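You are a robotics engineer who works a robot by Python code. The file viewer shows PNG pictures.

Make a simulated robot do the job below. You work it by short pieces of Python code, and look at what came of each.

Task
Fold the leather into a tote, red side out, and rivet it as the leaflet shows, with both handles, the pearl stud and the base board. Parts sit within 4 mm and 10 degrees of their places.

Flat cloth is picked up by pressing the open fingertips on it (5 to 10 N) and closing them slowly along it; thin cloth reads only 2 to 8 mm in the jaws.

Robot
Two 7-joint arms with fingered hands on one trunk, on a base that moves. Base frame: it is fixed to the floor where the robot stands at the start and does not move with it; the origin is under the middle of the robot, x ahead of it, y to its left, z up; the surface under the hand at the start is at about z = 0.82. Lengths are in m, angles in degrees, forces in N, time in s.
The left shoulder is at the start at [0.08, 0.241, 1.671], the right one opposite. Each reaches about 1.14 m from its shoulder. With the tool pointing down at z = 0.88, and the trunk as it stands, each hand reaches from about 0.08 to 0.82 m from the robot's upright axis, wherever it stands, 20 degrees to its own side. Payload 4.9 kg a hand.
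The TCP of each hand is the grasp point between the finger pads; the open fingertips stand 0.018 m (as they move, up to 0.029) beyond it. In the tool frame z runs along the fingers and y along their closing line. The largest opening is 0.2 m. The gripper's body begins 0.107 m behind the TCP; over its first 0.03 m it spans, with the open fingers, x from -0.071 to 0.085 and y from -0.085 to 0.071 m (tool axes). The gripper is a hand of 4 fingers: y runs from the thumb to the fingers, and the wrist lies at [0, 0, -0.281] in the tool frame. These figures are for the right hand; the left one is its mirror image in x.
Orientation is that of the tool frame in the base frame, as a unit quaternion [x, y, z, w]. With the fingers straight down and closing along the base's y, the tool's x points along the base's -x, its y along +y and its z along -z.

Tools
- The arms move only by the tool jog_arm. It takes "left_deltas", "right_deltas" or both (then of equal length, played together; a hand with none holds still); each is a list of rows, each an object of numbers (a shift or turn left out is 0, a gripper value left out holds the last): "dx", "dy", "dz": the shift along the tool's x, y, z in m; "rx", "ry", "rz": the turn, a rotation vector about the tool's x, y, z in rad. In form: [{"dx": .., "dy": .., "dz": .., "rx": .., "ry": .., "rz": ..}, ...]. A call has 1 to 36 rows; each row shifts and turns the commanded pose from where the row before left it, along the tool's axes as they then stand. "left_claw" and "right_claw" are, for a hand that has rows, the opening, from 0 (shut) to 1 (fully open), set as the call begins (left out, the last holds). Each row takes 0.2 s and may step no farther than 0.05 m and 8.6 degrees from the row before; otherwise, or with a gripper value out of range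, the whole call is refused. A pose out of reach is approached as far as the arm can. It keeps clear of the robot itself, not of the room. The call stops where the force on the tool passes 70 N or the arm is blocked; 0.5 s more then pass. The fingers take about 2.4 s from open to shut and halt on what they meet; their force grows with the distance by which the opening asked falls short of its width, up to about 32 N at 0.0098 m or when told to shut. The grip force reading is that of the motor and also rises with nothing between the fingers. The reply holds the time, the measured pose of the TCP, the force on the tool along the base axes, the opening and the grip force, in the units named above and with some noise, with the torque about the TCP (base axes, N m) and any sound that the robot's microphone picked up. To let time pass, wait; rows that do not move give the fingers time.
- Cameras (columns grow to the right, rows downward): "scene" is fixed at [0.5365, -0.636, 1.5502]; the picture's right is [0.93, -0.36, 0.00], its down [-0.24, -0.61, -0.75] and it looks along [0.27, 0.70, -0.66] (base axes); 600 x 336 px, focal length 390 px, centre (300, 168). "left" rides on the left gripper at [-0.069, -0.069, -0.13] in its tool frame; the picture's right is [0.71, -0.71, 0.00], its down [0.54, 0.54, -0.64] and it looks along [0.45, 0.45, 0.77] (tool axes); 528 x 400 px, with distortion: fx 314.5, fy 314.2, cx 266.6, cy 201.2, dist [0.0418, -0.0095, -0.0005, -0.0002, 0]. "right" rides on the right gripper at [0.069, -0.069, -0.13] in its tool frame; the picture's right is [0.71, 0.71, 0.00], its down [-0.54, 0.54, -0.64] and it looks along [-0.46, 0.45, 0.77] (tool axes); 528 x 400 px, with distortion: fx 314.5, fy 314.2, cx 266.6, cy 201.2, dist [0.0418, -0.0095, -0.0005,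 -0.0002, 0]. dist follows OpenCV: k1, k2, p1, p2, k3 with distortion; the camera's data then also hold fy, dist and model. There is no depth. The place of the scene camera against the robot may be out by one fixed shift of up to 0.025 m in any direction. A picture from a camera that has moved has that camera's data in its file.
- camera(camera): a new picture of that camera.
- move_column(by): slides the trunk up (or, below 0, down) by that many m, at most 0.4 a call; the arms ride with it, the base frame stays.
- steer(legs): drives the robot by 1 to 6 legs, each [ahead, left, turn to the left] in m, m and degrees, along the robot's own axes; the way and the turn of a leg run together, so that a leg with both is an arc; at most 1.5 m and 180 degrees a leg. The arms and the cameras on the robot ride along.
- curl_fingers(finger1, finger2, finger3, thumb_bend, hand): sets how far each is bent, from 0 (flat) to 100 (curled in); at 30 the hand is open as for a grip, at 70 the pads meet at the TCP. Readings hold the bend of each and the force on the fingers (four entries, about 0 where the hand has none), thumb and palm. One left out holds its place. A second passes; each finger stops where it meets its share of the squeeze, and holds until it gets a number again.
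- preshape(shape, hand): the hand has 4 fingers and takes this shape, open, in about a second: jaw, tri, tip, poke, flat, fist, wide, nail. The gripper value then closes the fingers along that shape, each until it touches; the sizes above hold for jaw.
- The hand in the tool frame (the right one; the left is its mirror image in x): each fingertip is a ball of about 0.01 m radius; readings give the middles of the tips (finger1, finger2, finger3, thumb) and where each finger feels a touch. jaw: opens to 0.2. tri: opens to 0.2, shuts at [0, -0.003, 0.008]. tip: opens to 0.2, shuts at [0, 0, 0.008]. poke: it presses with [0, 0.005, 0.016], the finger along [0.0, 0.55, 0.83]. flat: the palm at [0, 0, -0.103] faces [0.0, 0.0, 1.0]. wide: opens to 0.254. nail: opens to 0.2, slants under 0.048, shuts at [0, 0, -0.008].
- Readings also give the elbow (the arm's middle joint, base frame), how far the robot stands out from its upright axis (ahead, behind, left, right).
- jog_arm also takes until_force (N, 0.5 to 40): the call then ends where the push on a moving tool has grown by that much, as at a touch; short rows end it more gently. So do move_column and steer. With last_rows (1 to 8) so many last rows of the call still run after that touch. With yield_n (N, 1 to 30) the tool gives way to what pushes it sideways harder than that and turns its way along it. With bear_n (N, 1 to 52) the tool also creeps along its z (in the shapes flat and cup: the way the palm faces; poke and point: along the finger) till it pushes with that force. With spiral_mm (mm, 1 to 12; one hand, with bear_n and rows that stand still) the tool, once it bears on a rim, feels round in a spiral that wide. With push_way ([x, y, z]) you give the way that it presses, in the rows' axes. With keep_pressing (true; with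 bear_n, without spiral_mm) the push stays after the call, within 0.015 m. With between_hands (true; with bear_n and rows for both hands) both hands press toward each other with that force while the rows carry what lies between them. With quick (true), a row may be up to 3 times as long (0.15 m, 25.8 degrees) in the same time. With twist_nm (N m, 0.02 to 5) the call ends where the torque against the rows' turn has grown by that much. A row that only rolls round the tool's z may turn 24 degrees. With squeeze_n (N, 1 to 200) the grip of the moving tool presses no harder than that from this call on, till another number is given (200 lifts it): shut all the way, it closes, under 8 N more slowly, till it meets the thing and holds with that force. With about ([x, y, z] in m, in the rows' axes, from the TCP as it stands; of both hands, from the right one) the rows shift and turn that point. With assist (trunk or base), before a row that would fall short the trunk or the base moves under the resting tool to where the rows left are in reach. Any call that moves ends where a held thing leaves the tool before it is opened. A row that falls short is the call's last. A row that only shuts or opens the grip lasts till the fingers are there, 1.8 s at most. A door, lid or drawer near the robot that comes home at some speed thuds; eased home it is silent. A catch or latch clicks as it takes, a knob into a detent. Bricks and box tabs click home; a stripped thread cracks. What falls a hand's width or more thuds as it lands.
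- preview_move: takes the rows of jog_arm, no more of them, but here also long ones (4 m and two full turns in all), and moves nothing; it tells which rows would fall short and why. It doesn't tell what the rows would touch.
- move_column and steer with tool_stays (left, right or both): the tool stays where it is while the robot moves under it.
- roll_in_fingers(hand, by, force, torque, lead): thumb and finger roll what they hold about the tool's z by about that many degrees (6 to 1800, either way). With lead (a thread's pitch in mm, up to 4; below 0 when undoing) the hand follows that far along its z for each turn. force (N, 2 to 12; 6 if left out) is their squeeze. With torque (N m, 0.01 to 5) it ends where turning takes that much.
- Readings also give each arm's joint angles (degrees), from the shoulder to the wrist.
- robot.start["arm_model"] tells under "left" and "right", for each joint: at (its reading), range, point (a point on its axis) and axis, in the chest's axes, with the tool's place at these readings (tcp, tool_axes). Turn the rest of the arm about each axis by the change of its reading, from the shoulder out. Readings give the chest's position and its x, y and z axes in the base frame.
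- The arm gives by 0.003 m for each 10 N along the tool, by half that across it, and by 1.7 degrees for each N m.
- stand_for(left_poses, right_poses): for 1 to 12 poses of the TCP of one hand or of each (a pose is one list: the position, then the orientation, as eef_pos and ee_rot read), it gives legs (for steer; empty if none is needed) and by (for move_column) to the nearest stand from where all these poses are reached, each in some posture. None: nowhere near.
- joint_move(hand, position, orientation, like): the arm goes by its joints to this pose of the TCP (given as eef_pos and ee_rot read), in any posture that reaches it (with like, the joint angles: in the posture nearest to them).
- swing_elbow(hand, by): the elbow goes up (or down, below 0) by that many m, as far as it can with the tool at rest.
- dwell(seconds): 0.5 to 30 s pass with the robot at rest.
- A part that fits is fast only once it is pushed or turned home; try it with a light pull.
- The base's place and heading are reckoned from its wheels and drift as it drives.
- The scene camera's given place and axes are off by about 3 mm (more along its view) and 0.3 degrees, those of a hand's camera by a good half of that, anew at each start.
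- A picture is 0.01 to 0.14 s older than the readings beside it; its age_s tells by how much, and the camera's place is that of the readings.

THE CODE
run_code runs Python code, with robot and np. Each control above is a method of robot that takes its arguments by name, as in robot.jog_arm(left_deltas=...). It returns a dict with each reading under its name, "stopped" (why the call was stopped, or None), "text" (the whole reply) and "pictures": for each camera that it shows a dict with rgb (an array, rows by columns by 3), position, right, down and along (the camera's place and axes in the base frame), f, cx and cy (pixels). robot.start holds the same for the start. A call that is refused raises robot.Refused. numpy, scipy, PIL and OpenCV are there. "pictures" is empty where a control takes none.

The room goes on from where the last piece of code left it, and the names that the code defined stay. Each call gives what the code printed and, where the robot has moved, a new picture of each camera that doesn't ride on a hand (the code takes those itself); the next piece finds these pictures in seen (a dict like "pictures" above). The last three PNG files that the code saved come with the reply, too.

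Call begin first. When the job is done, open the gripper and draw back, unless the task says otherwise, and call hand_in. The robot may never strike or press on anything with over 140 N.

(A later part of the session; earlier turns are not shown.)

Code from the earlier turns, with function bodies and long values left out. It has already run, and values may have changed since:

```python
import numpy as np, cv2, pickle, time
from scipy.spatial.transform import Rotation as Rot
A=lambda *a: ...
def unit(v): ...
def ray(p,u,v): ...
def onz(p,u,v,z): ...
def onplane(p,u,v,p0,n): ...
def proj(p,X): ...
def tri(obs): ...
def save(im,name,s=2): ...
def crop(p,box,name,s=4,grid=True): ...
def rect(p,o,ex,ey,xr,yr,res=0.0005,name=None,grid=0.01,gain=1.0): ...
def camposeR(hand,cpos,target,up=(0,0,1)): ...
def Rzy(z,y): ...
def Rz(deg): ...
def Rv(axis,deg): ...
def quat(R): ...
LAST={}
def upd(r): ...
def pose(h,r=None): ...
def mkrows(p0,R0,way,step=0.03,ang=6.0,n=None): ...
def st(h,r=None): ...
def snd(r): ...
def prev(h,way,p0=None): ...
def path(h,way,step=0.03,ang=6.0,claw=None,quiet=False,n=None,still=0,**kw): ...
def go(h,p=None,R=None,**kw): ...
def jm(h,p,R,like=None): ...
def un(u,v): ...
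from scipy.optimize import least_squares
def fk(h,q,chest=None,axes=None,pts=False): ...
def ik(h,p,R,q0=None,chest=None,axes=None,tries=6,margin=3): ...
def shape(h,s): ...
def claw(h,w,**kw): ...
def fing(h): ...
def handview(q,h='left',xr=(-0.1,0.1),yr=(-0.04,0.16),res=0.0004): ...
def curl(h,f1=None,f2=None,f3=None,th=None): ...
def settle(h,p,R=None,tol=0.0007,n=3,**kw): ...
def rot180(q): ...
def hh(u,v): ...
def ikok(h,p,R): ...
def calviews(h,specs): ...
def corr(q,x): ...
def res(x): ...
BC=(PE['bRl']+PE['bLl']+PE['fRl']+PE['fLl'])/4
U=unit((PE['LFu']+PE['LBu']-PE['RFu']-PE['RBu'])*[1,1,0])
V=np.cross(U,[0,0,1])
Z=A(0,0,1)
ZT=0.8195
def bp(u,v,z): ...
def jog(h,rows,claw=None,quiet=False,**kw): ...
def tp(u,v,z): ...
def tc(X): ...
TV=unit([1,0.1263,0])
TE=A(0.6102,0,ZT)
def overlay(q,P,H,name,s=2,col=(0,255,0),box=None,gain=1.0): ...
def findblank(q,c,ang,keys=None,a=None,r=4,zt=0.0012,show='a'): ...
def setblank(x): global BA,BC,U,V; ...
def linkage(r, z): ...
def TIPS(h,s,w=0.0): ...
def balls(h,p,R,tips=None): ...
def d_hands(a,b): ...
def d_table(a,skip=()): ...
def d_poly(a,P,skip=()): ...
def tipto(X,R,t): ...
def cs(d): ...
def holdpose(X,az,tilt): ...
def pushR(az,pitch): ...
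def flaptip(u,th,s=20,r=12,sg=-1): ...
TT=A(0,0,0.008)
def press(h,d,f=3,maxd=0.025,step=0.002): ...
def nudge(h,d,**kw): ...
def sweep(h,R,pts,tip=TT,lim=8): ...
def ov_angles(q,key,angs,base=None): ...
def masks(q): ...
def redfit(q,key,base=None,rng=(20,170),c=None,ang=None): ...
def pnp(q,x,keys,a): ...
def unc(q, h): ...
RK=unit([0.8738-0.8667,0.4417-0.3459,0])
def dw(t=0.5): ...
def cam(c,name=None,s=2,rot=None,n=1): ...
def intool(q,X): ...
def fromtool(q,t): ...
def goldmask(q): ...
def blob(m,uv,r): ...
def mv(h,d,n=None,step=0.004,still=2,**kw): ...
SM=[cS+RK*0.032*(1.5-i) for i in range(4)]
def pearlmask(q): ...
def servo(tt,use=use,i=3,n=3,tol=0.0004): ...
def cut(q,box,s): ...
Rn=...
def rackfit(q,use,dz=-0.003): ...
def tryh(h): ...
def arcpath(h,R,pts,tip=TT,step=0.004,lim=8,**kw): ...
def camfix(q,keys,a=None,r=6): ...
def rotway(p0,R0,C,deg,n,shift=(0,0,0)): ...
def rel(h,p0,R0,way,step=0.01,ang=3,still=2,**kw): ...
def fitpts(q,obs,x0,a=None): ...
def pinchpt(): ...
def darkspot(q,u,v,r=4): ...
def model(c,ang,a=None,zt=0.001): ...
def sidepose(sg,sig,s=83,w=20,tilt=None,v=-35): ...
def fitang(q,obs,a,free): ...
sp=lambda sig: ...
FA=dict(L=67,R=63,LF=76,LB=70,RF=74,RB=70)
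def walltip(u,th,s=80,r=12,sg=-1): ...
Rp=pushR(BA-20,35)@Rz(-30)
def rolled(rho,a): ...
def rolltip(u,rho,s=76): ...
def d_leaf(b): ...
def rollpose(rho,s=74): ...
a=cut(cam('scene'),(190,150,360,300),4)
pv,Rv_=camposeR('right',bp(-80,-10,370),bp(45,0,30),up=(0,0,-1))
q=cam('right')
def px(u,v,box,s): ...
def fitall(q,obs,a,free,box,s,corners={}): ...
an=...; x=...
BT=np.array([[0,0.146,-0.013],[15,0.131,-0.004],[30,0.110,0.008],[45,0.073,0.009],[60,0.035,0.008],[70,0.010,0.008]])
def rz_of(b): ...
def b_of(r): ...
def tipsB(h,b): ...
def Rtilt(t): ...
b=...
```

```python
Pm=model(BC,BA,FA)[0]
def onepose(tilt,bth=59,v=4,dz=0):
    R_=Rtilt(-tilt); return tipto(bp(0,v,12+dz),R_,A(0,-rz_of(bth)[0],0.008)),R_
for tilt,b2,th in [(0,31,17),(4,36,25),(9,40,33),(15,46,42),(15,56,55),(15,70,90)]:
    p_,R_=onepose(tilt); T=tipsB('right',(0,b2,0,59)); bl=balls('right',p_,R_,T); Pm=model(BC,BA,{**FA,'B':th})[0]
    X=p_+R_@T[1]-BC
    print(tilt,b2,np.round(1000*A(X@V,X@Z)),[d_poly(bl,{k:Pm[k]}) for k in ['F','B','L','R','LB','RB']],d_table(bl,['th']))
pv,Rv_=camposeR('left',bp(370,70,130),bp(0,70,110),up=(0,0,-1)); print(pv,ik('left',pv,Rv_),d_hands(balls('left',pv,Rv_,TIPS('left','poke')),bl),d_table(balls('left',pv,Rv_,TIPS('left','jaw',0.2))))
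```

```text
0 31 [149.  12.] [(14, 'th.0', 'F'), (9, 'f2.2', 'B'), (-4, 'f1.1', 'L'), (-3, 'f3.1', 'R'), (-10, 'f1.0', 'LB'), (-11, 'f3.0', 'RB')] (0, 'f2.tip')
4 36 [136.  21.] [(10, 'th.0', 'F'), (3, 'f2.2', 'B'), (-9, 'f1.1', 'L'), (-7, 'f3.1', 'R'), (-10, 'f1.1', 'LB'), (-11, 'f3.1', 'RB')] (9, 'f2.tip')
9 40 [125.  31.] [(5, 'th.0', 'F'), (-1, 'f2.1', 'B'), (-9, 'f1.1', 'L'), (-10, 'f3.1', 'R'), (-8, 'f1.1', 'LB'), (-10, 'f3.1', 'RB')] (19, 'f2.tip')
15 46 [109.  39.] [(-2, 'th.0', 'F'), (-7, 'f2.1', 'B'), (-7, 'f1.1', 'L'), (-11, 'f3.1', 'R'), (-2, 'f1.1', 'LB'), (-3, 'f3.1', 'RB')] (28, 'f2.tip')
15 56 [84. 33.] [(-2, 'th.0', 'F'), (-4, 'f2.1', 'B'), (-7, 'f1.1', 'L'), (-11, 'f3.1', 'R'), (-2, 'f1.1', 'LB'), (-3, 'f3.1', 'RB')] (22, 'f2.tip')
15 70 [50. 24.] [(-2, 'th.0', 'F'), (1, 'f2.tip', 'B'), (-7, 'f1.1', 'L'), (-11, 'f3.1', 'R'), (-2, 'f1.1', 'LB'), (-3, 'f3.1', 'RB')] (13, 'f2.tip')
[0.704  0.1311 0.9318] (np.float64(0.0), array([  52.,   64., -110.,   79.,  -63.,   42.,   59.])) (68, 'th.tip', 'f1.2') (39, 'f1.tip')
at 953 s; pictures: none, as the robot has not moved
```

```python
rng=np.random.default_rng(1)
ths=[17,35,55,75,92]; Pms=[model(BC,BA,{**FA,'B':th})[0] for th in ths]
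lif=[]
for k in range(1500):
    az=rng.uniform(80,200); pitch=rng.uniform(45,90); roll=rng.uniform(-45,45); u=rng.uniform(-55,0); s_=rng.uniform(72,86)
    R_=pushR(BA+az,pitch)@Rz(roll); c=99; bs=[]
    for th,Pm in zip(ths,Pms):
        X=walltip(u,th,s=s_,r=11,sg=1); X[2]=max(X[2],ZT+0.0125)
        b=balls('right',tipto(X,R_,TT),R_,TIPS('right','poke')); bs.append(b)
        c=min(c,d_poly(b,Pm,['th.tip','th.2'])[0],d_poly(b,Pm,['th.tip'])[0]+6,d_table(b,['th.tip','th.2'])[0],d_leaf(b)-10)
        if c<5: break
    if c>=5: lif.append((c,az,pitch,roll,u,s_,bs))
print(len(lif)); lif.sort(key=lambda x:-x[0]); print([np.round(l[:6]) for l in lif[:6]])
hol=[]
for k in range(1500):
    az=rng.uniform(-110,40); tilt=rng.uniform(5,35); u=rng.uniform(-10,45); v=rng.uniform(-20,10); b2=rng.choice([5,30]); bo=rng.choice([0,62],3)
    d=A(*cs(BA+az),0); c_,s_=cs(tilt); R_=Rzy(-Z*c_-d*s_,d*c_-Z*s_); T=tipsB('left',(bo[0],b2,bo[1],bo[2])); p_=tipto(bp(u,v,12),R_,T[1]); b=balls('left',p_,R_,T)
    c=min(d_poly(b,Pms[0],['f2.tip','f2.2'])[0],d_poly(b,{'B':Pms[-1]['B']})[0],d_table(b,['f2'])[0])
    if c>=6: hol.append((c,az,tilt,u,v,b2,*bo,b))
print(len(hol))
res=[]
for l in lif[:25]:
    for h_ in hol: res.append((min(d_hands(b,h_[-1])[0] for b in l[-1][2:]),l[:6],h_[:-1]))
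res.sort(key=lambda x:-min(x[0]-15,2*x[1][0],2*x[2][0]))
for r_ in res[:6]: print(r_[0],np.round(r_[1]),np.round(r_[2]))
```

```text
17
[array([  6., 173.,  50.,   8., -32.,  80.]), array([  5., 177.,  57.,  11., -11.,  84.]), array([  5., 178.,  55.,  -0., -50.,  79.]), array([  5., 161.,  52.,   8.,  -4.,  85.]), array([  5., 194.,  51.,  30., -15.,  86.]), array([  5., 180.,  57.,   6., -12.,  84.])]
1079
69 [  6. 173.  50.   8. -32.  80.] [ 10. -40.   9.  42. -20.  30.  62.  62.  62.]
27 [  6. 173.  50.   8. -32.  80.] [ 18. -18.  19.  -2.   5.   5.  62.   0.   0.]
43 [  6. 173.  50.   8. -32.  80.] [ 20. -72.   8.  -8.   3.   5.  62.   0.   0.]
51 [  6. 173.  50.   8. -32.  80.] [ 16. -45.  18.  24.   7.   5.   0.  62.   0.]
63 [  6. 173.  50.   8. -32.  80.] [ 21. -46.  18.  30.  -8.   5.  62.  62.   0.]
48 [  6. 173.  50.   8. -32.  80.] [  21. -102.   20.   41.   -6.    5.   62.   62.    0.]
at 953 s; pictures: none, as the robot has not moved
```

```python
Rl2=pushR(BA+170,80)
LPTS=[bp(-15,146,14),bp(-15,128,17),bp(-15,116,32),bp(-15,98,52),walltip(-15,65,s=78,r=11,sg=1),walltip(-15,80,s=78,r=11,sg=1),walltip(-15,94,s=78,r=11,sg=1)]
bs=[balls('right',tipto(X,Rl2,TT),Rl2,TIPS('right','poke')) for X in LPTS]
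for b,th in zip(bs,[17,20,33,50,65,80,94]):
    Pm=model(BC,BA,{**FA,'B':th})[0]; print(th,d_poly(b,{'B':Pm['B']}),d_poly(b,Pm,['th']),d_table(b),d_leaf(b))
for cz in [1.5,1.44,1.40]: print(cz,ik('right',tipto(LPTS[0],Rl2,TT),Rl2,chest=A(0.005,0,cz),q0=[-1,29,-20,59,5,-78,-154],tries=1))
res=sorted([(min(d_hands(b,h_[-1])[0] for b in bs[3:]),h_[:-1]) for h_ in hol],key=lambda x:-min(x[0],2*x[1][0]))
for r_ in res[:8]: print(r_[0],np.round(r_[1]))
```

```text
17 (12, 'th.tip', 'B') (14, 'f1.1', 'B') (3, 'th.tip') 72
20 (2, 'th.2', 'B') (8, 'f1.1', 'B') (6, 'th.tip') 89
33 (4, 'th.2', 'B') (5, 'f1.1', 'B') (21, 'th.tip') 107
50 (2, 'th.tip', 'B') (4, 'f1.1', 'B') (41, 'th.tip') 132
65 (-2, 'th.tip', 'B') (5, 'f1.1', 'B') (56, 'th.tip') 156
80 (-2, 'th.tip', 'B') (6, 'f1.1', 'B') (64, 'th.tip') 177
94 (-2, 'th.tip', 'B') (10, 'f1.1', 'B') (68, 'th.tip') 195
1.5 (np.float64(10.7), array([  -9.,   59.,  -23.,   11.,   24.,  -76., -165.]))
1.44 (np.float64(0.0), array([  -9.,   57.,  -14.,   23.,   15.,  -89., -164.]))
1.4 (np.float64(0.0), array([  -7.,   54.,  -15.,   35.,   15.,  -98., -162.]))
34 [ 18. -70.  18.  32.  -7.   5.  62.   0.   0.]
34 [ 17. -61.  16.  23. -18.   5.   0.  62.  62.]
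33 [ 18. -45.  11.  22.  -8.   5.   0.   0.  62.]
34 [ 16. -64.  17.  25. -19.   5.   0.  62.   0.]
36 [ 16. -58.  18.  33.  -5.   5.  62.  62.  62.]
39 [ 16. -70.  11.  13.  -8.   5.  62.   0.   0.]
31 [ 16. -62.   8.  39.   3.  30.   0.  62.   0.]
31 [ 17. -55.  20.  36.  -9.   5.  62.  62.   0.]
at 953 s; pictures: none, as the robot has not moved
```

```python
def holdpose2(X,az,tilt,b2):
    d=A(*cs(az),0); c_,s_=cs(tilt); R_=Rzy(-Z*c_-d*s_,d*c_-Z*s_); r,z=rz_of(b2); return tipto(X,R_,[0,r,z]),R_
ph,Rh=holdpose2(bp(30,-5,12),BA-58,18,5); T=tipsB('left',(62,5,62,62)); Pm=model(BC,BA,FA)[0]
print([d_poly(balls('left',ph+Z*dz,Rh,T),Pm,['f2.tip','f2.2']) for dz in [0,0.02,0.05,0.08]])
for cz in [1.5,1.43]: print(ik('left',ph,Rh,chest=A(0.005,0,cz),q0=[-30,20,10,80,0,-90,-40],tries=1))
shape('right','poke'); path('right',[(A(0.76,-0.2,1.04),pose('right')[1]),(tipto(LPTS[0]+Z*0.16,Rl2,TT),Rl2)],ang=8); print(LAST['right_joint angles'])
shape('left','jaw'); curl('left',62,5,62,62); dw(1.5); fing('left')
path('left',[(pose('left')[0]+Z*0.06,pose('left')[1]),(ph+Z*0.13,Rh)],ang=8); print(LAST['left_joint angles'])
```

```text
[(19, 'f2.0', 'LF'), (29, 'f2.0', 'LF'), (41, 'f3.tip', 'LF'), (50, 'f3.tip', 'LF')]
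(np.float64(0.0), array([ -60.,   26.,   50.,   82.,  -32., -112.,  -44.]))
(np.float64(0.0), array([ -71.,   37.,   70.,   89.,  -51., -112.,  -57.]))
right t 957.7 p [ 0.8112 -0.0822  0.9964] z [-0.18   0.009 -0.984] y [-0.983  0.04   0.18 ] F [-1.4, 0.1, 0.0] w 0.0 gf 0.0 stop: None
[-19.0, 53.2, 20.4, 45.4, -14.9, -106.6, -172.8]
left fingers w 0.0277 gf 0.1 bend [62.0, 5.0, 62.0, 62.0] tips [[-0.0297, 0.0003, 0.0077], [0.0, 0.1402, -0.0103], [0.0304, -0.0007, 0.0077], [-0.0001, -0.0303, 0.0088]] ff [0.0, 0.0, 0.0, 0.0, 0.0, 0.1]
   >> left hand out of reach, approached as far as the arm can: row 15 (row 15: the arm would meet the other arm; short by 0.006 m and 6.0 degrees)
left t 967.5 p [0.5605 0.0522 0.9959] z [-0.156  0.184 -0.971] y [ 0.665 -0.707 -0.241] F [-0.3, 0.9, 0.2] w 0.0275 gf 0.0 stop: None
[-74.0, 39.2, 71.8, 99.8, -52.4, -115.7, -59.8]
at 968 s; pictures: scene
```

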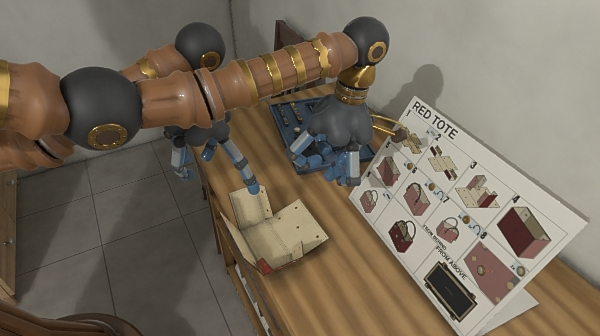

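```python
Rl2=pushR(BA+160,87)
bs=[balls('right',tipto(X,Rl2,TT),Rl2,TIPS('right','poke')) for X in LPTS]
print([(d_poly(b,model(BC,BA,{**FA,'B':th})[0],['th'])[0]) for b,th in zip(bs,[17,20,33,50,65,80,94])],ik('right',tipto(LPTS[0],Rl2,TT),Rl2,tries=1))
for az,tilt,u,v in [(-58,12,30,-5),(-70,10,25,-8),(-80,10,25,-10),(-90,10,25,-10)]:
    ph,Rh=holdpose2(bp(u,v,12),BA+az,tilt,5); b=balls('left',ph,Rh,T)
    print(az,d_poly(b,Pm,['f2.tip','f2.2']),d_table(b,['f2']),min(d_hands(x,b)[0] for x in bs),ik('left',ph,Rh,q0=[30,30,-60,80,40,-100,-20],tries=1),ik('left',ph+Z*0.12,Rh,q0=[30,30,-60,80,40,-100,-20],tries=1))
```

```text
[9, 12, 11, 11, 8, 9, 9] (np.float64(0.0), array([ -18.,   49.,   21.,   31.,  -15.,  -82., -161.]))
-58 (8, 'f2.0', 'LF') (16, 'f3.tip') 30 (np.float64(0.0), array([  24.,   29.,  -71.,   86.,   27., -108.,   -3.])) (np.float64(0.0), array([  29.,   46.,  -83.,   98.,   50., -112.,   13.]))
-70 (7, 'f2.0', 'LF') (7, 'f3.tip') 36 (np.float64(0.0), array([  26.,   30.,  -72.,   86.,   26., -105.,  -16.])) (np.float64(0.0), array([  29.,   44.,  -81.,   98.,   44., -112.,   -3.]))
-80 (11, 'f2.0', 'LF') (7, 'f3.tip') 36 (np.float64(0.0), array([  25.,   31.,  -72.,   84.,   25., -103.,  -27.])) (np.float64(0.0), array([  29.,   43.,  -78.,   96.,   40., -112.,  -16.]))
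-90 (18, 'f2.0', 'LF') (7, 'f3.tip') 26 (np.float64(0.0), array([  24.,   33.,  -71.,   81.,   25., -101.,  -38.])) (np.float64(0.0), array([  27.,   42.,  -74.,   94.,   36., -112.,  -30.]))
at 968 s; pictures: none, as the robot has not moved
```

```python
ph,Rh=holdpose2(bp(25,-10,12),BA-85,13,5); b=balls('left',ph,Rh,T); print(d_poly(b,Pm,['f2.tip','f2.2']),min(d_hands(x,b)[0] for x in bs))
go('left',[0.60,0.27,1.0],None,quiet=True)
e,qq=ik('left',A(0.62,0.25,1.0),Rh,q0=[40,40,-70,96,40,-110,-20],tries=1); print(e,qq)
jm('left',[0.62,0.25,1.0],Rh,like=qq)
go('right',tipto(LPTS[0]+Z*0.14,Rl2,TT),Rl2,ang=8)
path('left',[(ph+Z*0.12,Rh)]); go('left',ph+Z*0.012,Rh,step=0.012,until_force=3); print(LAST['left_joint angles'])
press('left',-Z,3); mv('left',-Z*0.003); fing('left')
go('right',tipto(LPTS[0]+Z*0.004+V*0.003,Rl2,TT),Rl2,step=0.012,until_force=3)
q=cam('right'); overlay(q,*model(BC,BA,FA),'a',s=1.5)
```

```text
(18, 'f2.0', 'LF') 30
0.0 [  49.   50.  -87.  103.   45. -112.  -30.]
left t 978.4 p [0.6198 0.2508 1.0006] z [-0.048  0.217 -0.975] y [ 0.217 -0.951 -0.222] F [0.7, 0.6, 0.5] w 0.0275 gf 0.1 stop: None
   J [49.6, 52.0, -88.1, 104.1, 46.7, -111.3, -28.4]
right t 979.3 p [ 0.8087 -0.0786  0.9817] z [-0.048  0.012 -0.999] y [-0.976  0.213  0.05 ] F [-0.9, -0.5, 0.3] w 0.0 gf 0.0 stop: None
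left t 981.0 p [0.6176 0.0775 0.9715] z [-0.051  0.222 -0.974] y [ 0.216 -0.949 -0.228] F [0.3, 0.3, 0.0] w 0.0275 gf 0.1 stop: None
left t 985.6 p [0.6197 0.0704 0.8661] z [-0.052  0.222 -0.974] y [ 0.208 -0.951 -0.228] F [-0.1, 0.1, -0.9] w 0.0275 gf 0.1 stop: None
[24.7, 54.3, -97.8, 83.3, 51.7, -92.6, -13.1]
left t 988.2 p [0.6196 0.0703 0.8508] z [-0.049  0.209 -0.977] y [ 0.209 -0.954 -0.214] F [-0.2, -0.1, 0.0] w 0.0275 gf 0.1 stop: stopped in row 10 (left hand): the force on the tool changed by as much as was asked; the commanded pose now lies on the row's line, as far along as the tool got
left t 989.3 p [0.6193 0.0699 0.8499] z [-0.046  0.205 -0.978] y [ 0.207 -0.956 -0.21 ] F [-0.4, -0.3, 3.1] w 0.0275 gf 1.1 stop: None
left fingers w 0.0275 gf 1.1 bend [62.0, 10.0, 62.0, 62.0] tips [[-0.0297, 0.0003, 0.0077], [0.0, 0.1394, -0.0101], [0.0304, -0.0007, 0.0077], [-0.0001, -0.03, 0.0082]] ff [0.1, 3.1, 0.0, 0.1, 0.0, 0.1]
right t 995.3 p [ 0.813  -0.0818  0.846 ] z [-0.048  0.012 -0.999] y [-0.976  0.211  0.05 ] F [-0.2, -0.9, 0.0] w 0.0 gf 0.0 stop: None
at 995 s; pictures: scene, a.png
```

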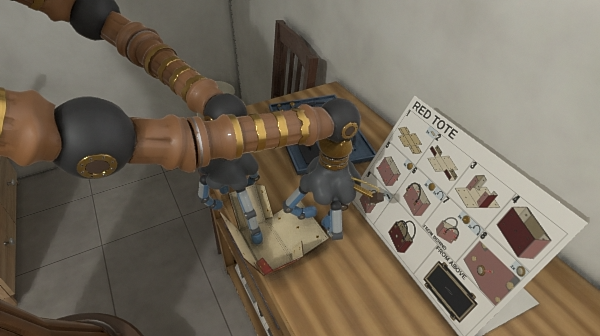

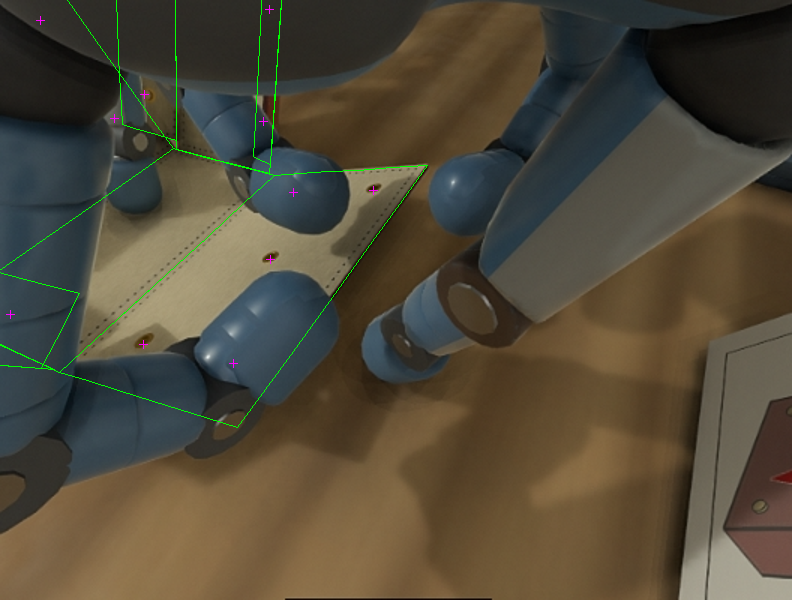

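```python
mv('left',-Z*0.002)
arcpath('right',Rl2,[bp(-15,136,15),bp(-15,127,17),bp(-15,120,24),bp(-15,113,32),bp(-15,97,50)],step=0.003,lim=5)
q=cam('right'); overlay(q,*model(BC,BA,{**FA,'B':50}),'a',s=1.5)
```

```text
left t 995.9 p [0.621  0.0705 0.8491] z [-0.044  0.199 -0.979] y [ 0.209 -0.956 -0.204] F [-0.3, -0.4, 4.2] w 0.0275 gf 2.3 stop: None
right tip [-14.   96.9  49.5] F [-0.5, 0.3, -0.1] ff [0.0, 0.0, 0.0, 0.0, 0.4] None
at 1002 s; pictures: scene, a.png
```

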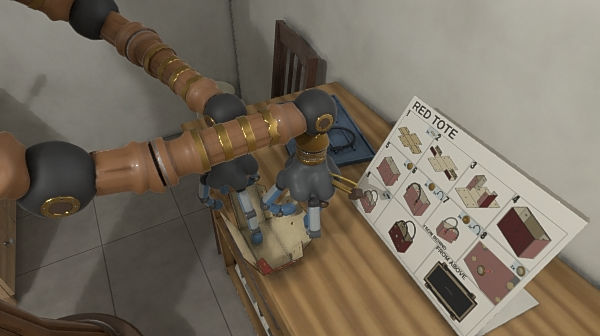

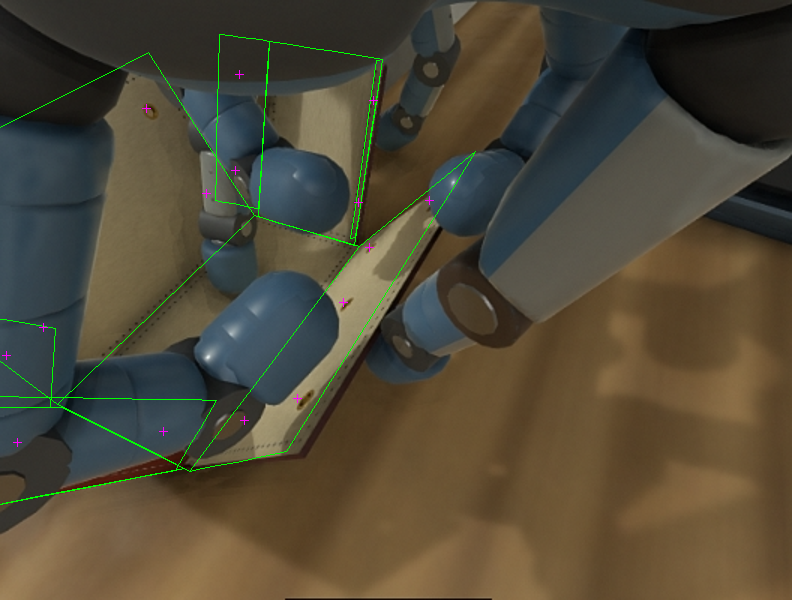

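```python
arcpath('right',Rl2,[walltip(-15,th,s=78,r=10,sg=1) for th in (58,70,82,94)],step=0.005,lim=4); st('left')
q=cam('right'); overlay(q,*model(BC,BA,{**FA,'B':92}),'b',s=1.5)
arcpath('right',Rl2,[walltip(-15,th,s=80,r=11,sg=1) for th in (80,65,50)]+[bp(-15,115,70),bp(-15,120,140)],step=0.008,lim=4)
mv('left',Z*0.12,step=0.012,quiet=True); mv('left',U*0.12+Z*0.02,step=0.03,quiet=True)
pv,Rv_=camposeR('right',bp(-80,-10,370),bp(45,0,30),up=(0,0,-1)); go('right',pv,Rv_,ang=8); shape('right','jaw')
FA.update(B=62)
q=cam('right'); overlay(q,*model(BC,BA,FA),'a',s=3,box=(100,90,430,390))
```

```text
right tip [-17.2  39.9  81.8] F [0.5, 0.4, 0.1] ff [0.0, 0.0, 0.0, 0.0, 1.0] None
left t 1005.5 p [0.6212 0.0703 0.8489] z [-0.044  0.199 -0.979] y [ 0.209 -0.956 -0.204] F [-0.8, 0.5, 4.7] w 0.0275 gf 2.1 stop: None
right tip [-14.  120.3 139.7] F [-0.9, 0.6, 0.0] ff [0.0, 0.0, 0.0, 0.1, 0.0] None
right t 1018.2 p [ 0.6601 -0.1189  1.034 ] z [ 0.018 -0.337 -0.941] y [-0.74   0.629 -0.239] F [-0.1, 0.3, 0.0] w 0.0 gf 0.1 stop: None
at 1019 s; pictures: scene, b.png, a.png
```

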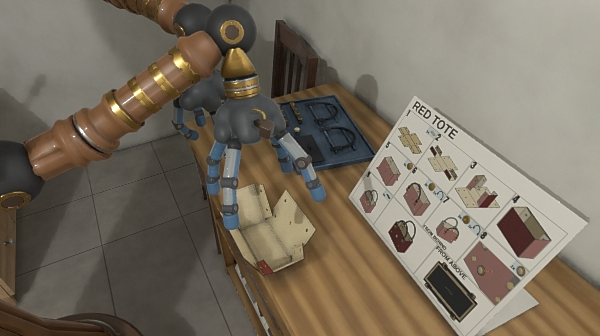

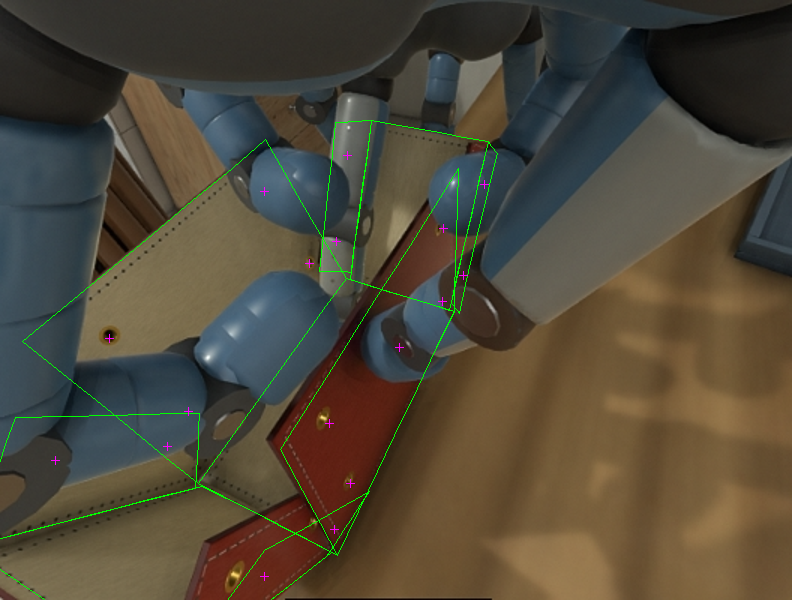

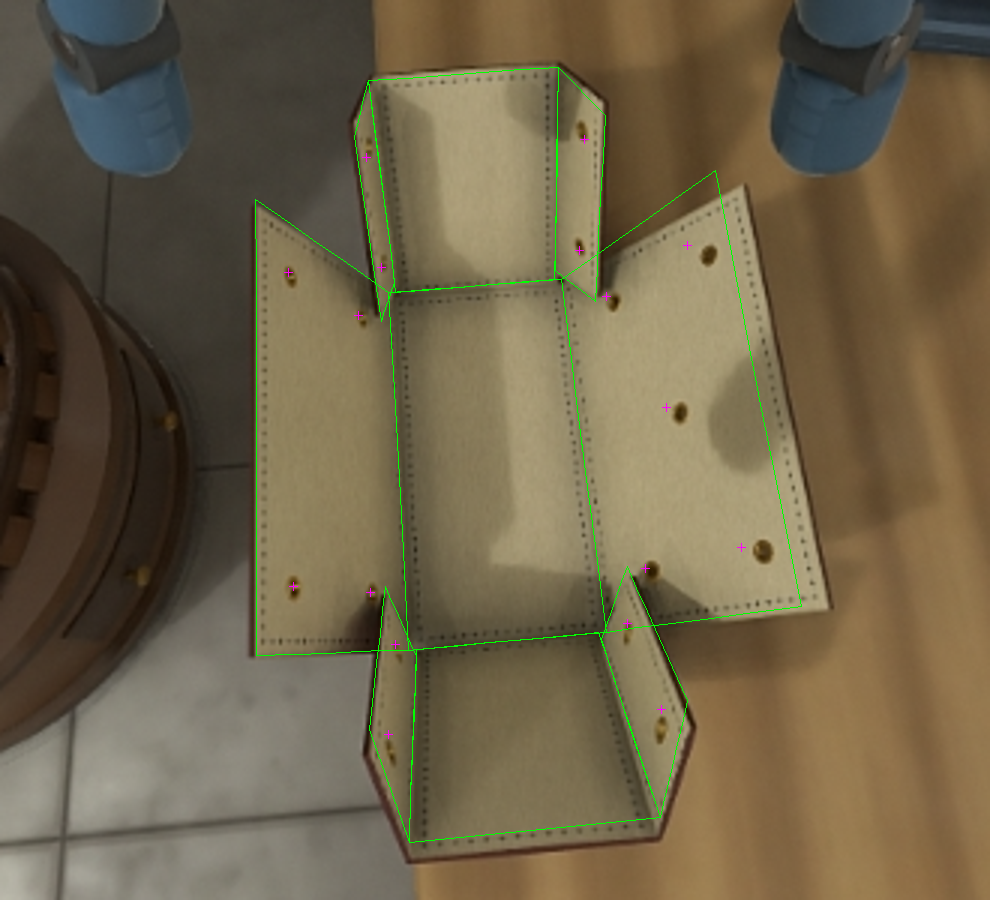

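```python
qs=cam('scene','s.png',2); qr=cam('right','r.png',2); ql=cam('left','l.png',2)
st('left'); st('right'); fing('left'); fing('right'); print(FA,BC,BA)
```

```text
left t 1019.1 p [0.6034 0.1887 0.9836] z [-0.047  0.217 -0.975] y [ 0.207 -0.953 -0.222] F [-0.5, 0.5, -0.6] w 0.0275 gf 0.1 stop: None
right t 1019.1 p [ 0.6598 -0.117   1.0335] z [ 0.019 -0.337 -0.941] y [-0.741  0.627 -0.239] F [1.0, 1.4, -0.1] w 0.1879 gf 0.1 stop: None
left fingers w 0.0275 gf 0.1 bend [62.0, 0.0, 62.0, 62.0] tips [[-0.0297, 0.0003, 0.0077], [0.0001, 0.1401, -0.0093], [0.0304, -0.0007, 0.0077], [-0.0001, -0.03, 0.0082]] ff [0.0, 0.1, 0.0, 0.0, 0.0, 0.1]
right jaw w 0.1879 gf 0.1 bend [33.0, 33.0, 33.0, 32.0] tips [[0.1028, 0.0, 0.0097], [0.0006, 0.103, 0.0096], [-0.1029, -0.0003, 0.0105], [0.0005, -0.1085, 0.0092]] ff [0.0, 0.1, 0.0, 0.1, 0.0, 0.0]
{'L': np.float64(61.354461964006674), 'R': np.float64(58.81970510890342), 'LF': np.float64(81.58583739494198), 'LB': np.float64(69.20423204566356), 'RF': np.float64(75.83439372200847), 'RB': np.float64(72.96469240677355), 'F': np.float64(68.13546526692875), 'B': 62} [ 0.6625 -0.0848  0.8195] 7.667531043642457
at 1019 s; pictures: s.png.png, r.png.png, l.png.png
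```

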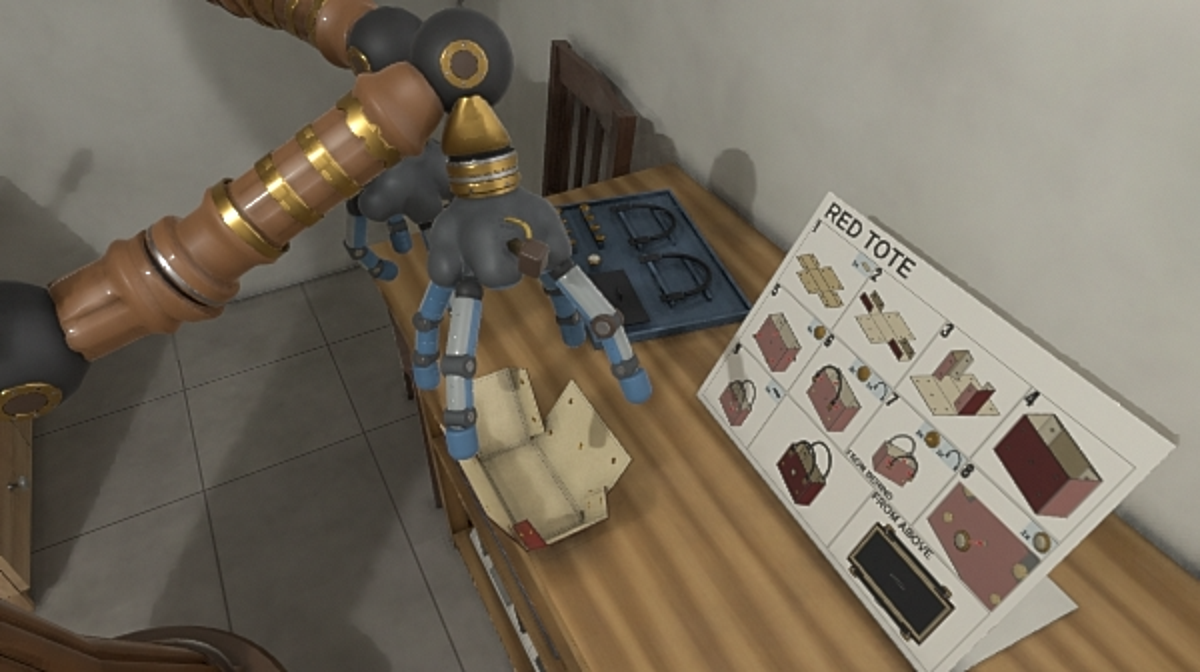

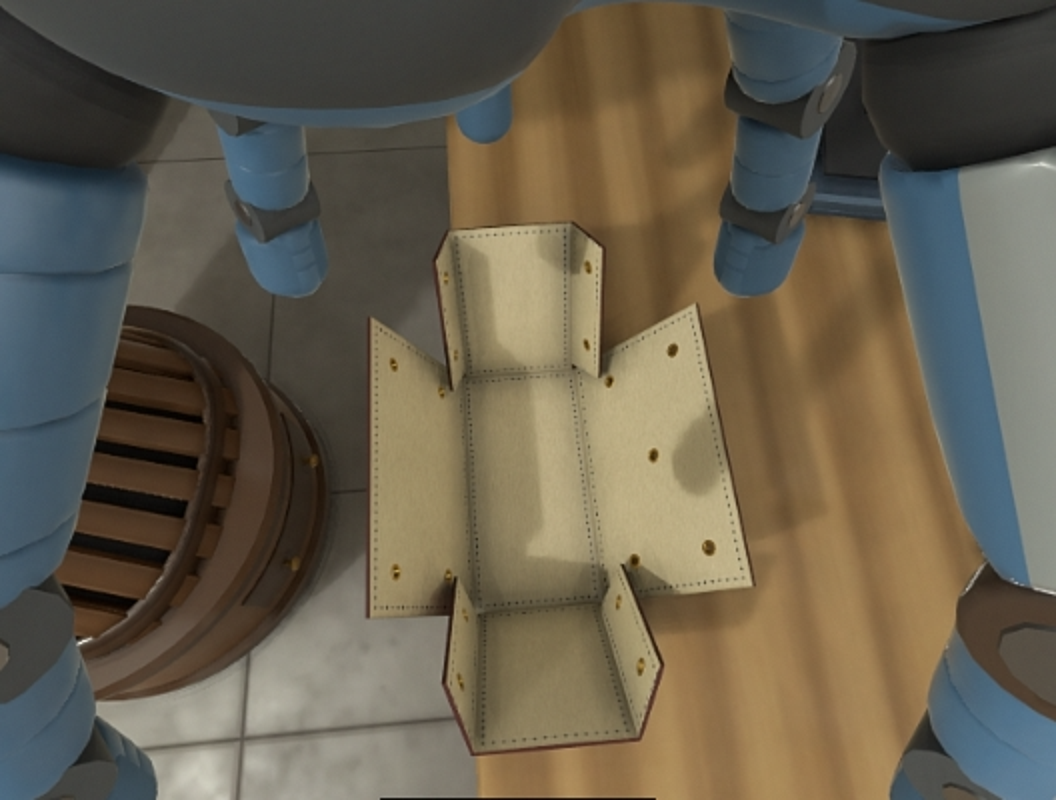

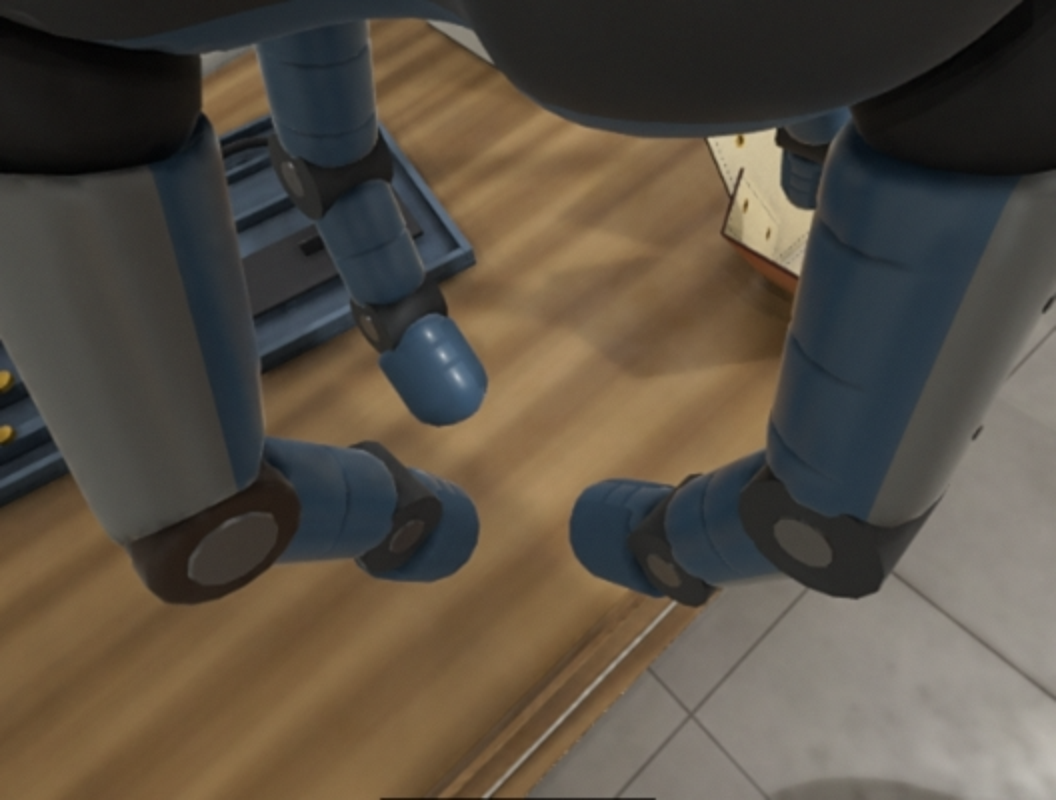

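```python
obs=dict(bLu=(672,350),bLl=(609,381),bC=(653,455),bRl=(635,560),bRu=(709,548),fLu=(393,364),fLl=(442,392),fRl=(449,576),fRu=(396,572),LBu=(587,267),LBl=(586,344),LFu=(445,277),LFl=(456,355),RFu=(460,681),RFl=(465,612),RBu=(641,665),RBl=(618,602))
x,a=fitall(qr,obs,FA,['F','B','L','R','LF','LB','RF','RB'],(0,0,528,400),2)
P,H=model(x[:2],x[2],a,0.0012); overlay(qr,P,H,'o',3,box=(150,80,420,400))
print(LAST['chest position'],LAST['right_joint angles'],LAST['left_joint angles'])
print(robot.start['arm_model']['right']['range'])
for b in [0,10,20,30,35,40,45,50,55,60,65,70]: print(b,rz_of(b))
```

```text
[ 0.6634 -0.086   7.3539] {'F': np.float64(68.0), 'B': np.float64(55.9), 'L': np.float64(56.4), 'R': np.float64(56.3), 'LF': np.float64(80.8), 'LB': np.float64(73.6), 'RF': np.float64(76.5), 'RB': np.float64(74.8)} 1.1288299251319245
[0.0064, 0.0018, 1.5052] [-50.4, 31.6, 41.2, 95.1, -45.0, -115.7, -145.6] [42.7, 63.4, -100.0, 103.7, 58.5, -99.9, -13.8]
[[-107.0, 107.0], [-66.0, 124.0], [-147.0, 147.0], [2.0, 147.0], [-164.0, 164.0], [-115.0, 115.0], [-172.0, 172.0]]
0 (np.float64(0.146), np.float64(-0.013))
10 (np.float64(0.136), np.float64(-0.007))
20 (np.float64(0.124), np.float64(0.0))
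30 (np.float64(0.11), np.float64(0.008))
35 (np.float64(0.09766666666666667), np.float64(0.008333333333333333))
40 (np.float64(0.08533333333333333), np.float64(0.008666666666666666))
45 (np.float64(0.073), np.float64(0.009))
50 (np.float64(0.060333333333333336), np.float64(0.008666666666666666))
55 (np.float64(0.04766666666666667), np.float64(0.008333333333333333))
60 (np.float64(0.035), np.float64(0.008))
65 (np.float64(0.022500000000000003), np.float64(0.008))
70 (np.float64(0.01), np.float64(0.008))
at 1019 s; pictures: o.png
```

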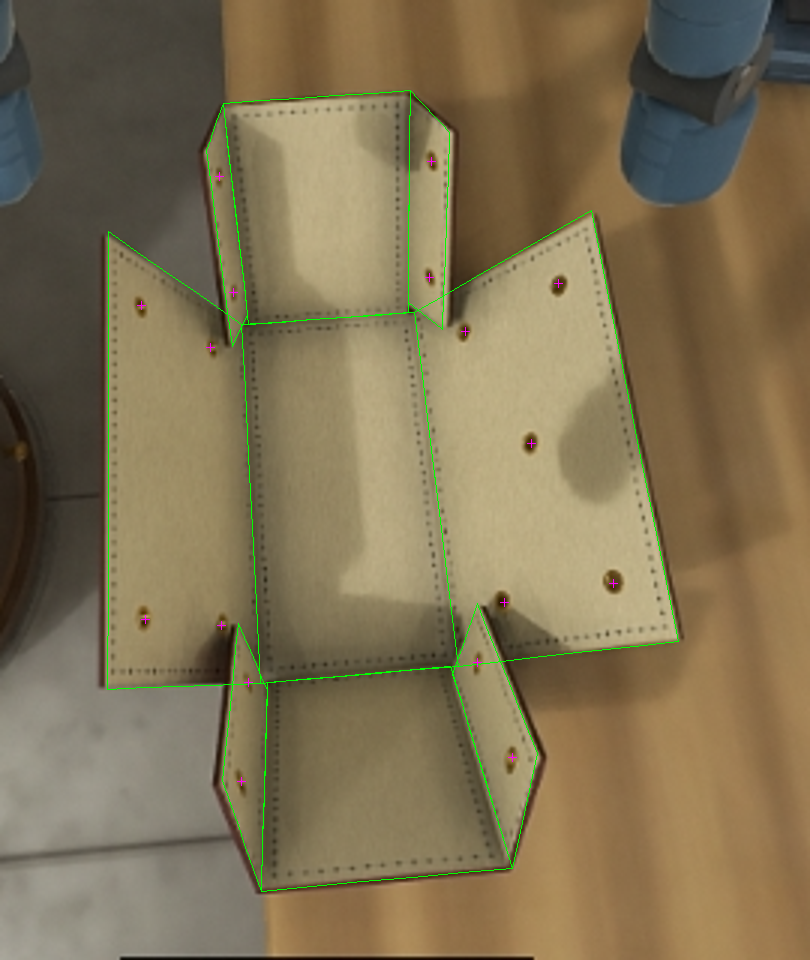

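```python
setblank(x); FA.update(a)
c0=A(LAST['chest position'])
Rc=Rzy(-Z,V)
for cz in [1.505,1.45,1.425]:
    ch=A(c0[0],c0[1],cz); print('chest',cz)
    e,qd=ik('right',bp(0,0,70),Rc,[-30,30,50,80,-40,-100,0],ch); print(' down',e,qd)
    for tu in [-90,0]:
        for y in [Z,-Z]:
            print(' lie',tu,y[2],ik('right',tp(tu,-26,0)+Z*(ZT+0.037-tp(0,0,0)[2]),Rzy(TV,y),[-10,30,30,90,0,0,0],ch))
        for du in [51,-51]:
            for y in [TV,-TV]:
                print('   left',tu+du,round(y@TV),ik('left',tp(tu+du,32,0)+Z*(ZT+0.08-tp(0,0,0)[2]),Rzy(-Z,y),[30,30,-60,80,40,-100,-20],ch))
    print(' rivet',ik('left',SM[0],Rn,[30,30,-60,80,40,-100,-20],ch), ik('left',SM[3],Rn,[30,30,-60,80,40,-100,-20],ch))
print(TE,Rn, RK)
```

```text
chest 1.505
 down 0.0 [ -48.   26.   48.   85.  -20. -103.   -8.]
 lie -90 1.0 (np.float64(0.0), array([ -3., -18., -13.,  83.,  19.,  27., -21.]))
 lie -90 -1.0 (np.float64(0.0), array([-38., -18.,   7.,  83.,  47.,  33., 140.]))
   left -39 1 (np.float64(0.0), array([   7.,   32.,  -50.,   81.,   24., -101.,   51.]))
   left -39 -1 (np.float64(0.0), array([  18.,   50.,  -84.,   81.,   50.,  -88., -112.]))
   left -141 1 (np.float64(0.0), array([ -6.,  41., -51.,  67.,  30., -95.,  59.]))
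   left -141 -1 (np.float64(0.0), array([   1.,   52.,  -76.,   67.,   49.,  -86., -111.]))
 lie 0 1.0 (np.float64(0.0), array([-13., -14., -20.,  79.,  46.,  35., -45.]))
 lie 0 -1.0 (np.float64(0.0), array([-32., -13.,  -7.,  79.,  56.,  39., 130.]))
   left 51 1 (np.float64(0.0), array([  19.,   26.,  -52.,   89.,   20., -105.,   43.]))
   left 51 -1 (np.float64(0.0), array([  32.,   52.,  -93.,   89.,   52.,  -87., -114.]))
   left -51 1 (np.float64(0.0), array([   5.,   33.,  -50.,   79.,   25., -101.,   52.]))
   left -51 -1 (np.float64(0.0), array([  16.,   51.,  -84.,   79.,   50.,  -88., -111.]))
 rivet (np.float64(18.8), array([  17.,   60.,  -34.,   11., -151.,   62.,  133.])) (np.float64(6.0), array([  10.,   59.,  -31.,   11., -153.,   66.,  139.]))
chest 1.45
 down 0.0 [ -48.   28.   47.   90.  -21. -109.  -10.]
 lie -90 1.0 (np.float64(0.0), array([  4., -22., -17.,  94.,  12.,  19., -18.]))
 lie -90 -1.0 (np.float64(0.0), array([-34., -21.,   5.,  94.,  55.,  27., 130.]))
   left -39 1 (np.float64(0.0), array([   6.,   33.,  -49.,   86.,   26., -108.,   53.]))
   left -39 -1 (np.float64(0.0), array([  19.,   55.,  -86.,   86.,   55.,  -91., -108.]))
   left -141 1 (np.float64(0.0), array([  -5.,   42.,  -50.,   73.,   31., -101.,   60.]))
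   left -141 -1 (np.float64(0.0), array([   4.,   56.,  -79.,   73.,   55.,  -89., -107.]))
 lie 0 1.0 (np.float64(0.0), array([ -8., -18., -22.,  90.,  50.,  28., -53.]))
 lie 0 -1.0 (np.float64(0.0), array([-28., -16.,  -9.,  90.,  62.,  34., 119.]))
   left 51 1 (np.float64(0.0), array([  18.,   27.,  -50.,   94.,   22., -111.,   44.]))
   left 51 -1 (np.float64(0.0), array([  32.,   55.,  -92.,   94.,   55.,  -91., -111.]))
   left -51 1 (np.float64(0.0), array([   5.,   34.,  -48.,   85.,   26., -107.,   53.]))
   left -51 -1 (np.float64(0.0), array([  18.,   56.,  -86.,   85.,   56.,  -90., -107.]))
 rivet (np.float64(5.9), array([  17.,   64.,  -38.,   11., -146.,   69.,  133.])) (np.float64(0.0), array([ 19.,  57., -48.,  30.,  38., -78., -33.]))
chest 1.425
 down 0.0 [ -48.   30.   47.   92.  -23. -112.  -11.]
 lie -90 1.0 (np.float64(0.0), array([ -1., -23., -14.,  98.,  23.,  16., -28.]))
 lie -90 -1.0 (np.float64(0.0), array([-32., -22.,   4.,  98.,  59.,  25., 125.]))
   left -39 1 (np.float64(0.0), array([   6.,   34.,  -48.,   88.,   26., -110.,   53.]))
   left -39 -1 (np.float64(0.0), array([  20.,   57.,  -85.,   88.,   56.,  -93., -107.]))
   left -141 1 (np.float64(0.0), array([  -5.,   43.,  -50.,   75.,   33., -103.,   62.]))
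   left -141 -1 (np.float64(0.0), array([   5.,   59.,  -80.,   75.,   57.,  -91., -106.]))
 lie 0 1.0 (np.float64(0.0), array([ -2., -20., -25.,  95.,  50.,  24., -56.]))
 lie 0 -1.0 (np.float64(0.0), array([-26., -17., -10.,  95.,  66.,  32., 114.]))
   left 51 1 (np.float64(0.0), array([  23.,   32.,  -58.,   96.,   29., -112.,   50.]))
   left 51 -1 (np.float64(0.0), array([  32.,   55.,  -89.,   96.,   55.,  -95., -111.]))
   left -51 1 (np.float64(0.0), array([   5.,   35.,  -48.,   87.,   27., -110.,   54.]))
   left -51 -1 (np.float64(0.0), array([  18.,   58.,  -86.,   87.,   58.,  -92., -106.]))
 rivet (np.float64(0.9), array([ 16.,  65., -28.,  11.,  24., -73., -48.])) (np.float64(0.0), array([ 21.,  57., -48.,  36.,  37., -82., -32.]))
[0.6102 0.     0.8195] [[ 0.6048  0.7961  0.0211]
 [ 0.7956 -0.6051  0.0278]
 [ 0.0349  0.     -0.9994]] [0.0739 0.9973 0.    ]
at 1019 s; pictures: none, as the robot has not moved
```

```python
Rc=Rzy(-Z,V)
p0,R0=pose('right')
way=[(bp(0,0,230),Rc)]
print(prev('right',way))
# clearance of hands along the way
from scipy.spatial.transform import Slerp
def lerp(p0,R0,p1,R1,n=10):
    rv=Rot.from_matrix(R0.T@R1).as_rotvec()
    return [(p0+(p1-p0)*i/n,R0@Rot.from_rotvec(rv*i/n).as_matrix()) for i in range(n+1)]
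bl=balls('left',*pose('left'))
print([d_hands(balls('right',p,R),bl)[0] for p,R in lerp(p0,R0,*way[0])])
print(d_hands(balls('right',bp(0,0,230),Rc,tipsB('right',[0,20,0,20])),bl), d_leaf(balls('right',bp(0,0,60),Rc,tipsB('right',[0,20,0,20]))))
P,H=model(BC,BA,FA)
for h_ in [100,80,70,60,50]: print(h_,d_poly(balls('right',bp(0,0,h_),Rc,tipsB('right',[0,20,0,20])),P))
```

```text
every row is in reach
right fingertips at the last pose, as now bent (base frame): [[0.65, 0.02, 1.041], [0.772, -0.073, 1.042], [0.678, -0.196, 1.042], [0.555, -0.102, 1.041]]
[40, 46, 54, 50, 53, 68, 88, 81, 59, 43, 39]
(16, 'f1.tip', 'f2.0') 137
100 (28, 'f2.tip', 'B')
80 (14, 'f3.tip', 'R')
70 (10, 'f3.2', 'R')
60 (5, 'f3.2', 'R')
50 (0, 'f3.1', 'R')
at 1019 s; pictures: scene
```

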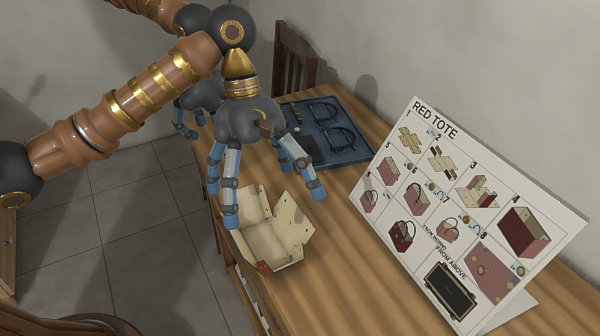

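```python
pL,RL=camposeR('left',bp(400,-60,250),bp(0,0,50),up=(0,0,-1))
print(pL,RL[:,2],RL[:,1],ik('left',pL,RL))
tl=tipsB('left',[30,30,30,30])
b=balls('left',pL,RL,tl); print(d_table(b),[d_hands(b,balls('right',bp(0,0,h_),Rc,tipsB('right',[0,20,0,20]))) for h_ in [230,150,60]])
print(prev('left',[(pL,RL)]))
```

```text
[0.5915 0.1669 0.9896] [ 0.1098 -0.3858 -0.916 ] [-0.5028 -0.8165  0.2837] (np.float64(0.0), array([  66.,   60., -104.,  113.,   67.,  -68.,  -70.]))
(120, 'th.tip') [(59, 'f3.1', 'f1.tip'), (55, 'f3.tip', 'f1.tip'), (72, 'f2.tip', 'cam')]
every row is in reach
left fingertips at the last pose, as now bent (base frame): [[0.567, 0.175, 0.976], [0.521, 0.055, 1.04], [0.618, 0.149, 0.993], [0.608, 0.187, 0.976]]
at 1019 s; pictures: scene
```

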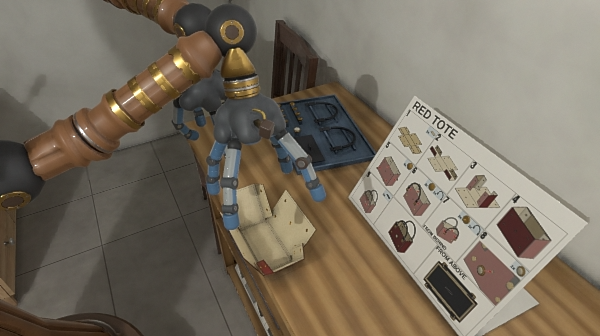

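```python
pL,RL=camposeR('left',bp(440,-60,250),bp(0,0,50),up=(0,0,-1))
go('left',pL,RL); shape('left','jaw'); claw('left',1.0)
go('right',bp(0,0,200),Rc,step=0.02,ang=7); print(LAST['right_joint angles'],LAST['right_elbow'] if 'right_elbow' in LAST else [k for k in LAST])
curl('right',0,20,0,20); fing('right')
qr=cam('right','r',2); ql=cam('left','l',2)
P,H=model(BC,BA,FA); overlay(qr,P,H,'r',2); overlay(ql,P,H,'l',2)
```

```text
left t 1021.8 p [0.5868 0.2022 0.9975] z [ 0.118 -0.418 -0.901] y [-0.511 -0.803  0.306] F [-0.3, -0.2, -0.1] w 0.0275 gf 0.1 stop: None
right t 1028.0 p [ 0.6627 -0.0877  1.0204] z [-0.002  0.001 -1.   ] y [ 0.991  0.131 -0.001] F [0.4, -0.1, 0.5] w 0.2002 gf 0.1 stop: None
[-64.3, 61.7, 89.2, 97.4, -61.7, -94.1, -39.4] [0.2893, 0.0962, 1.2927]
right fingers w 0.1721 gf 0.1 bend [10.0, 21.0, 9.0, 2.0] tips [[0.1387, 0.0004, -0.0095], [-0.0001, 0.124, 0.0012], [-0.1393, 0.0002, -0.0085], [-0.0001, -0.1251, 0.0004]] ff [0.0, 0.0, 0.0, 0.0, 0.0, 0.0]
at 1029 s; pictures: scene, r.png, l.png
```

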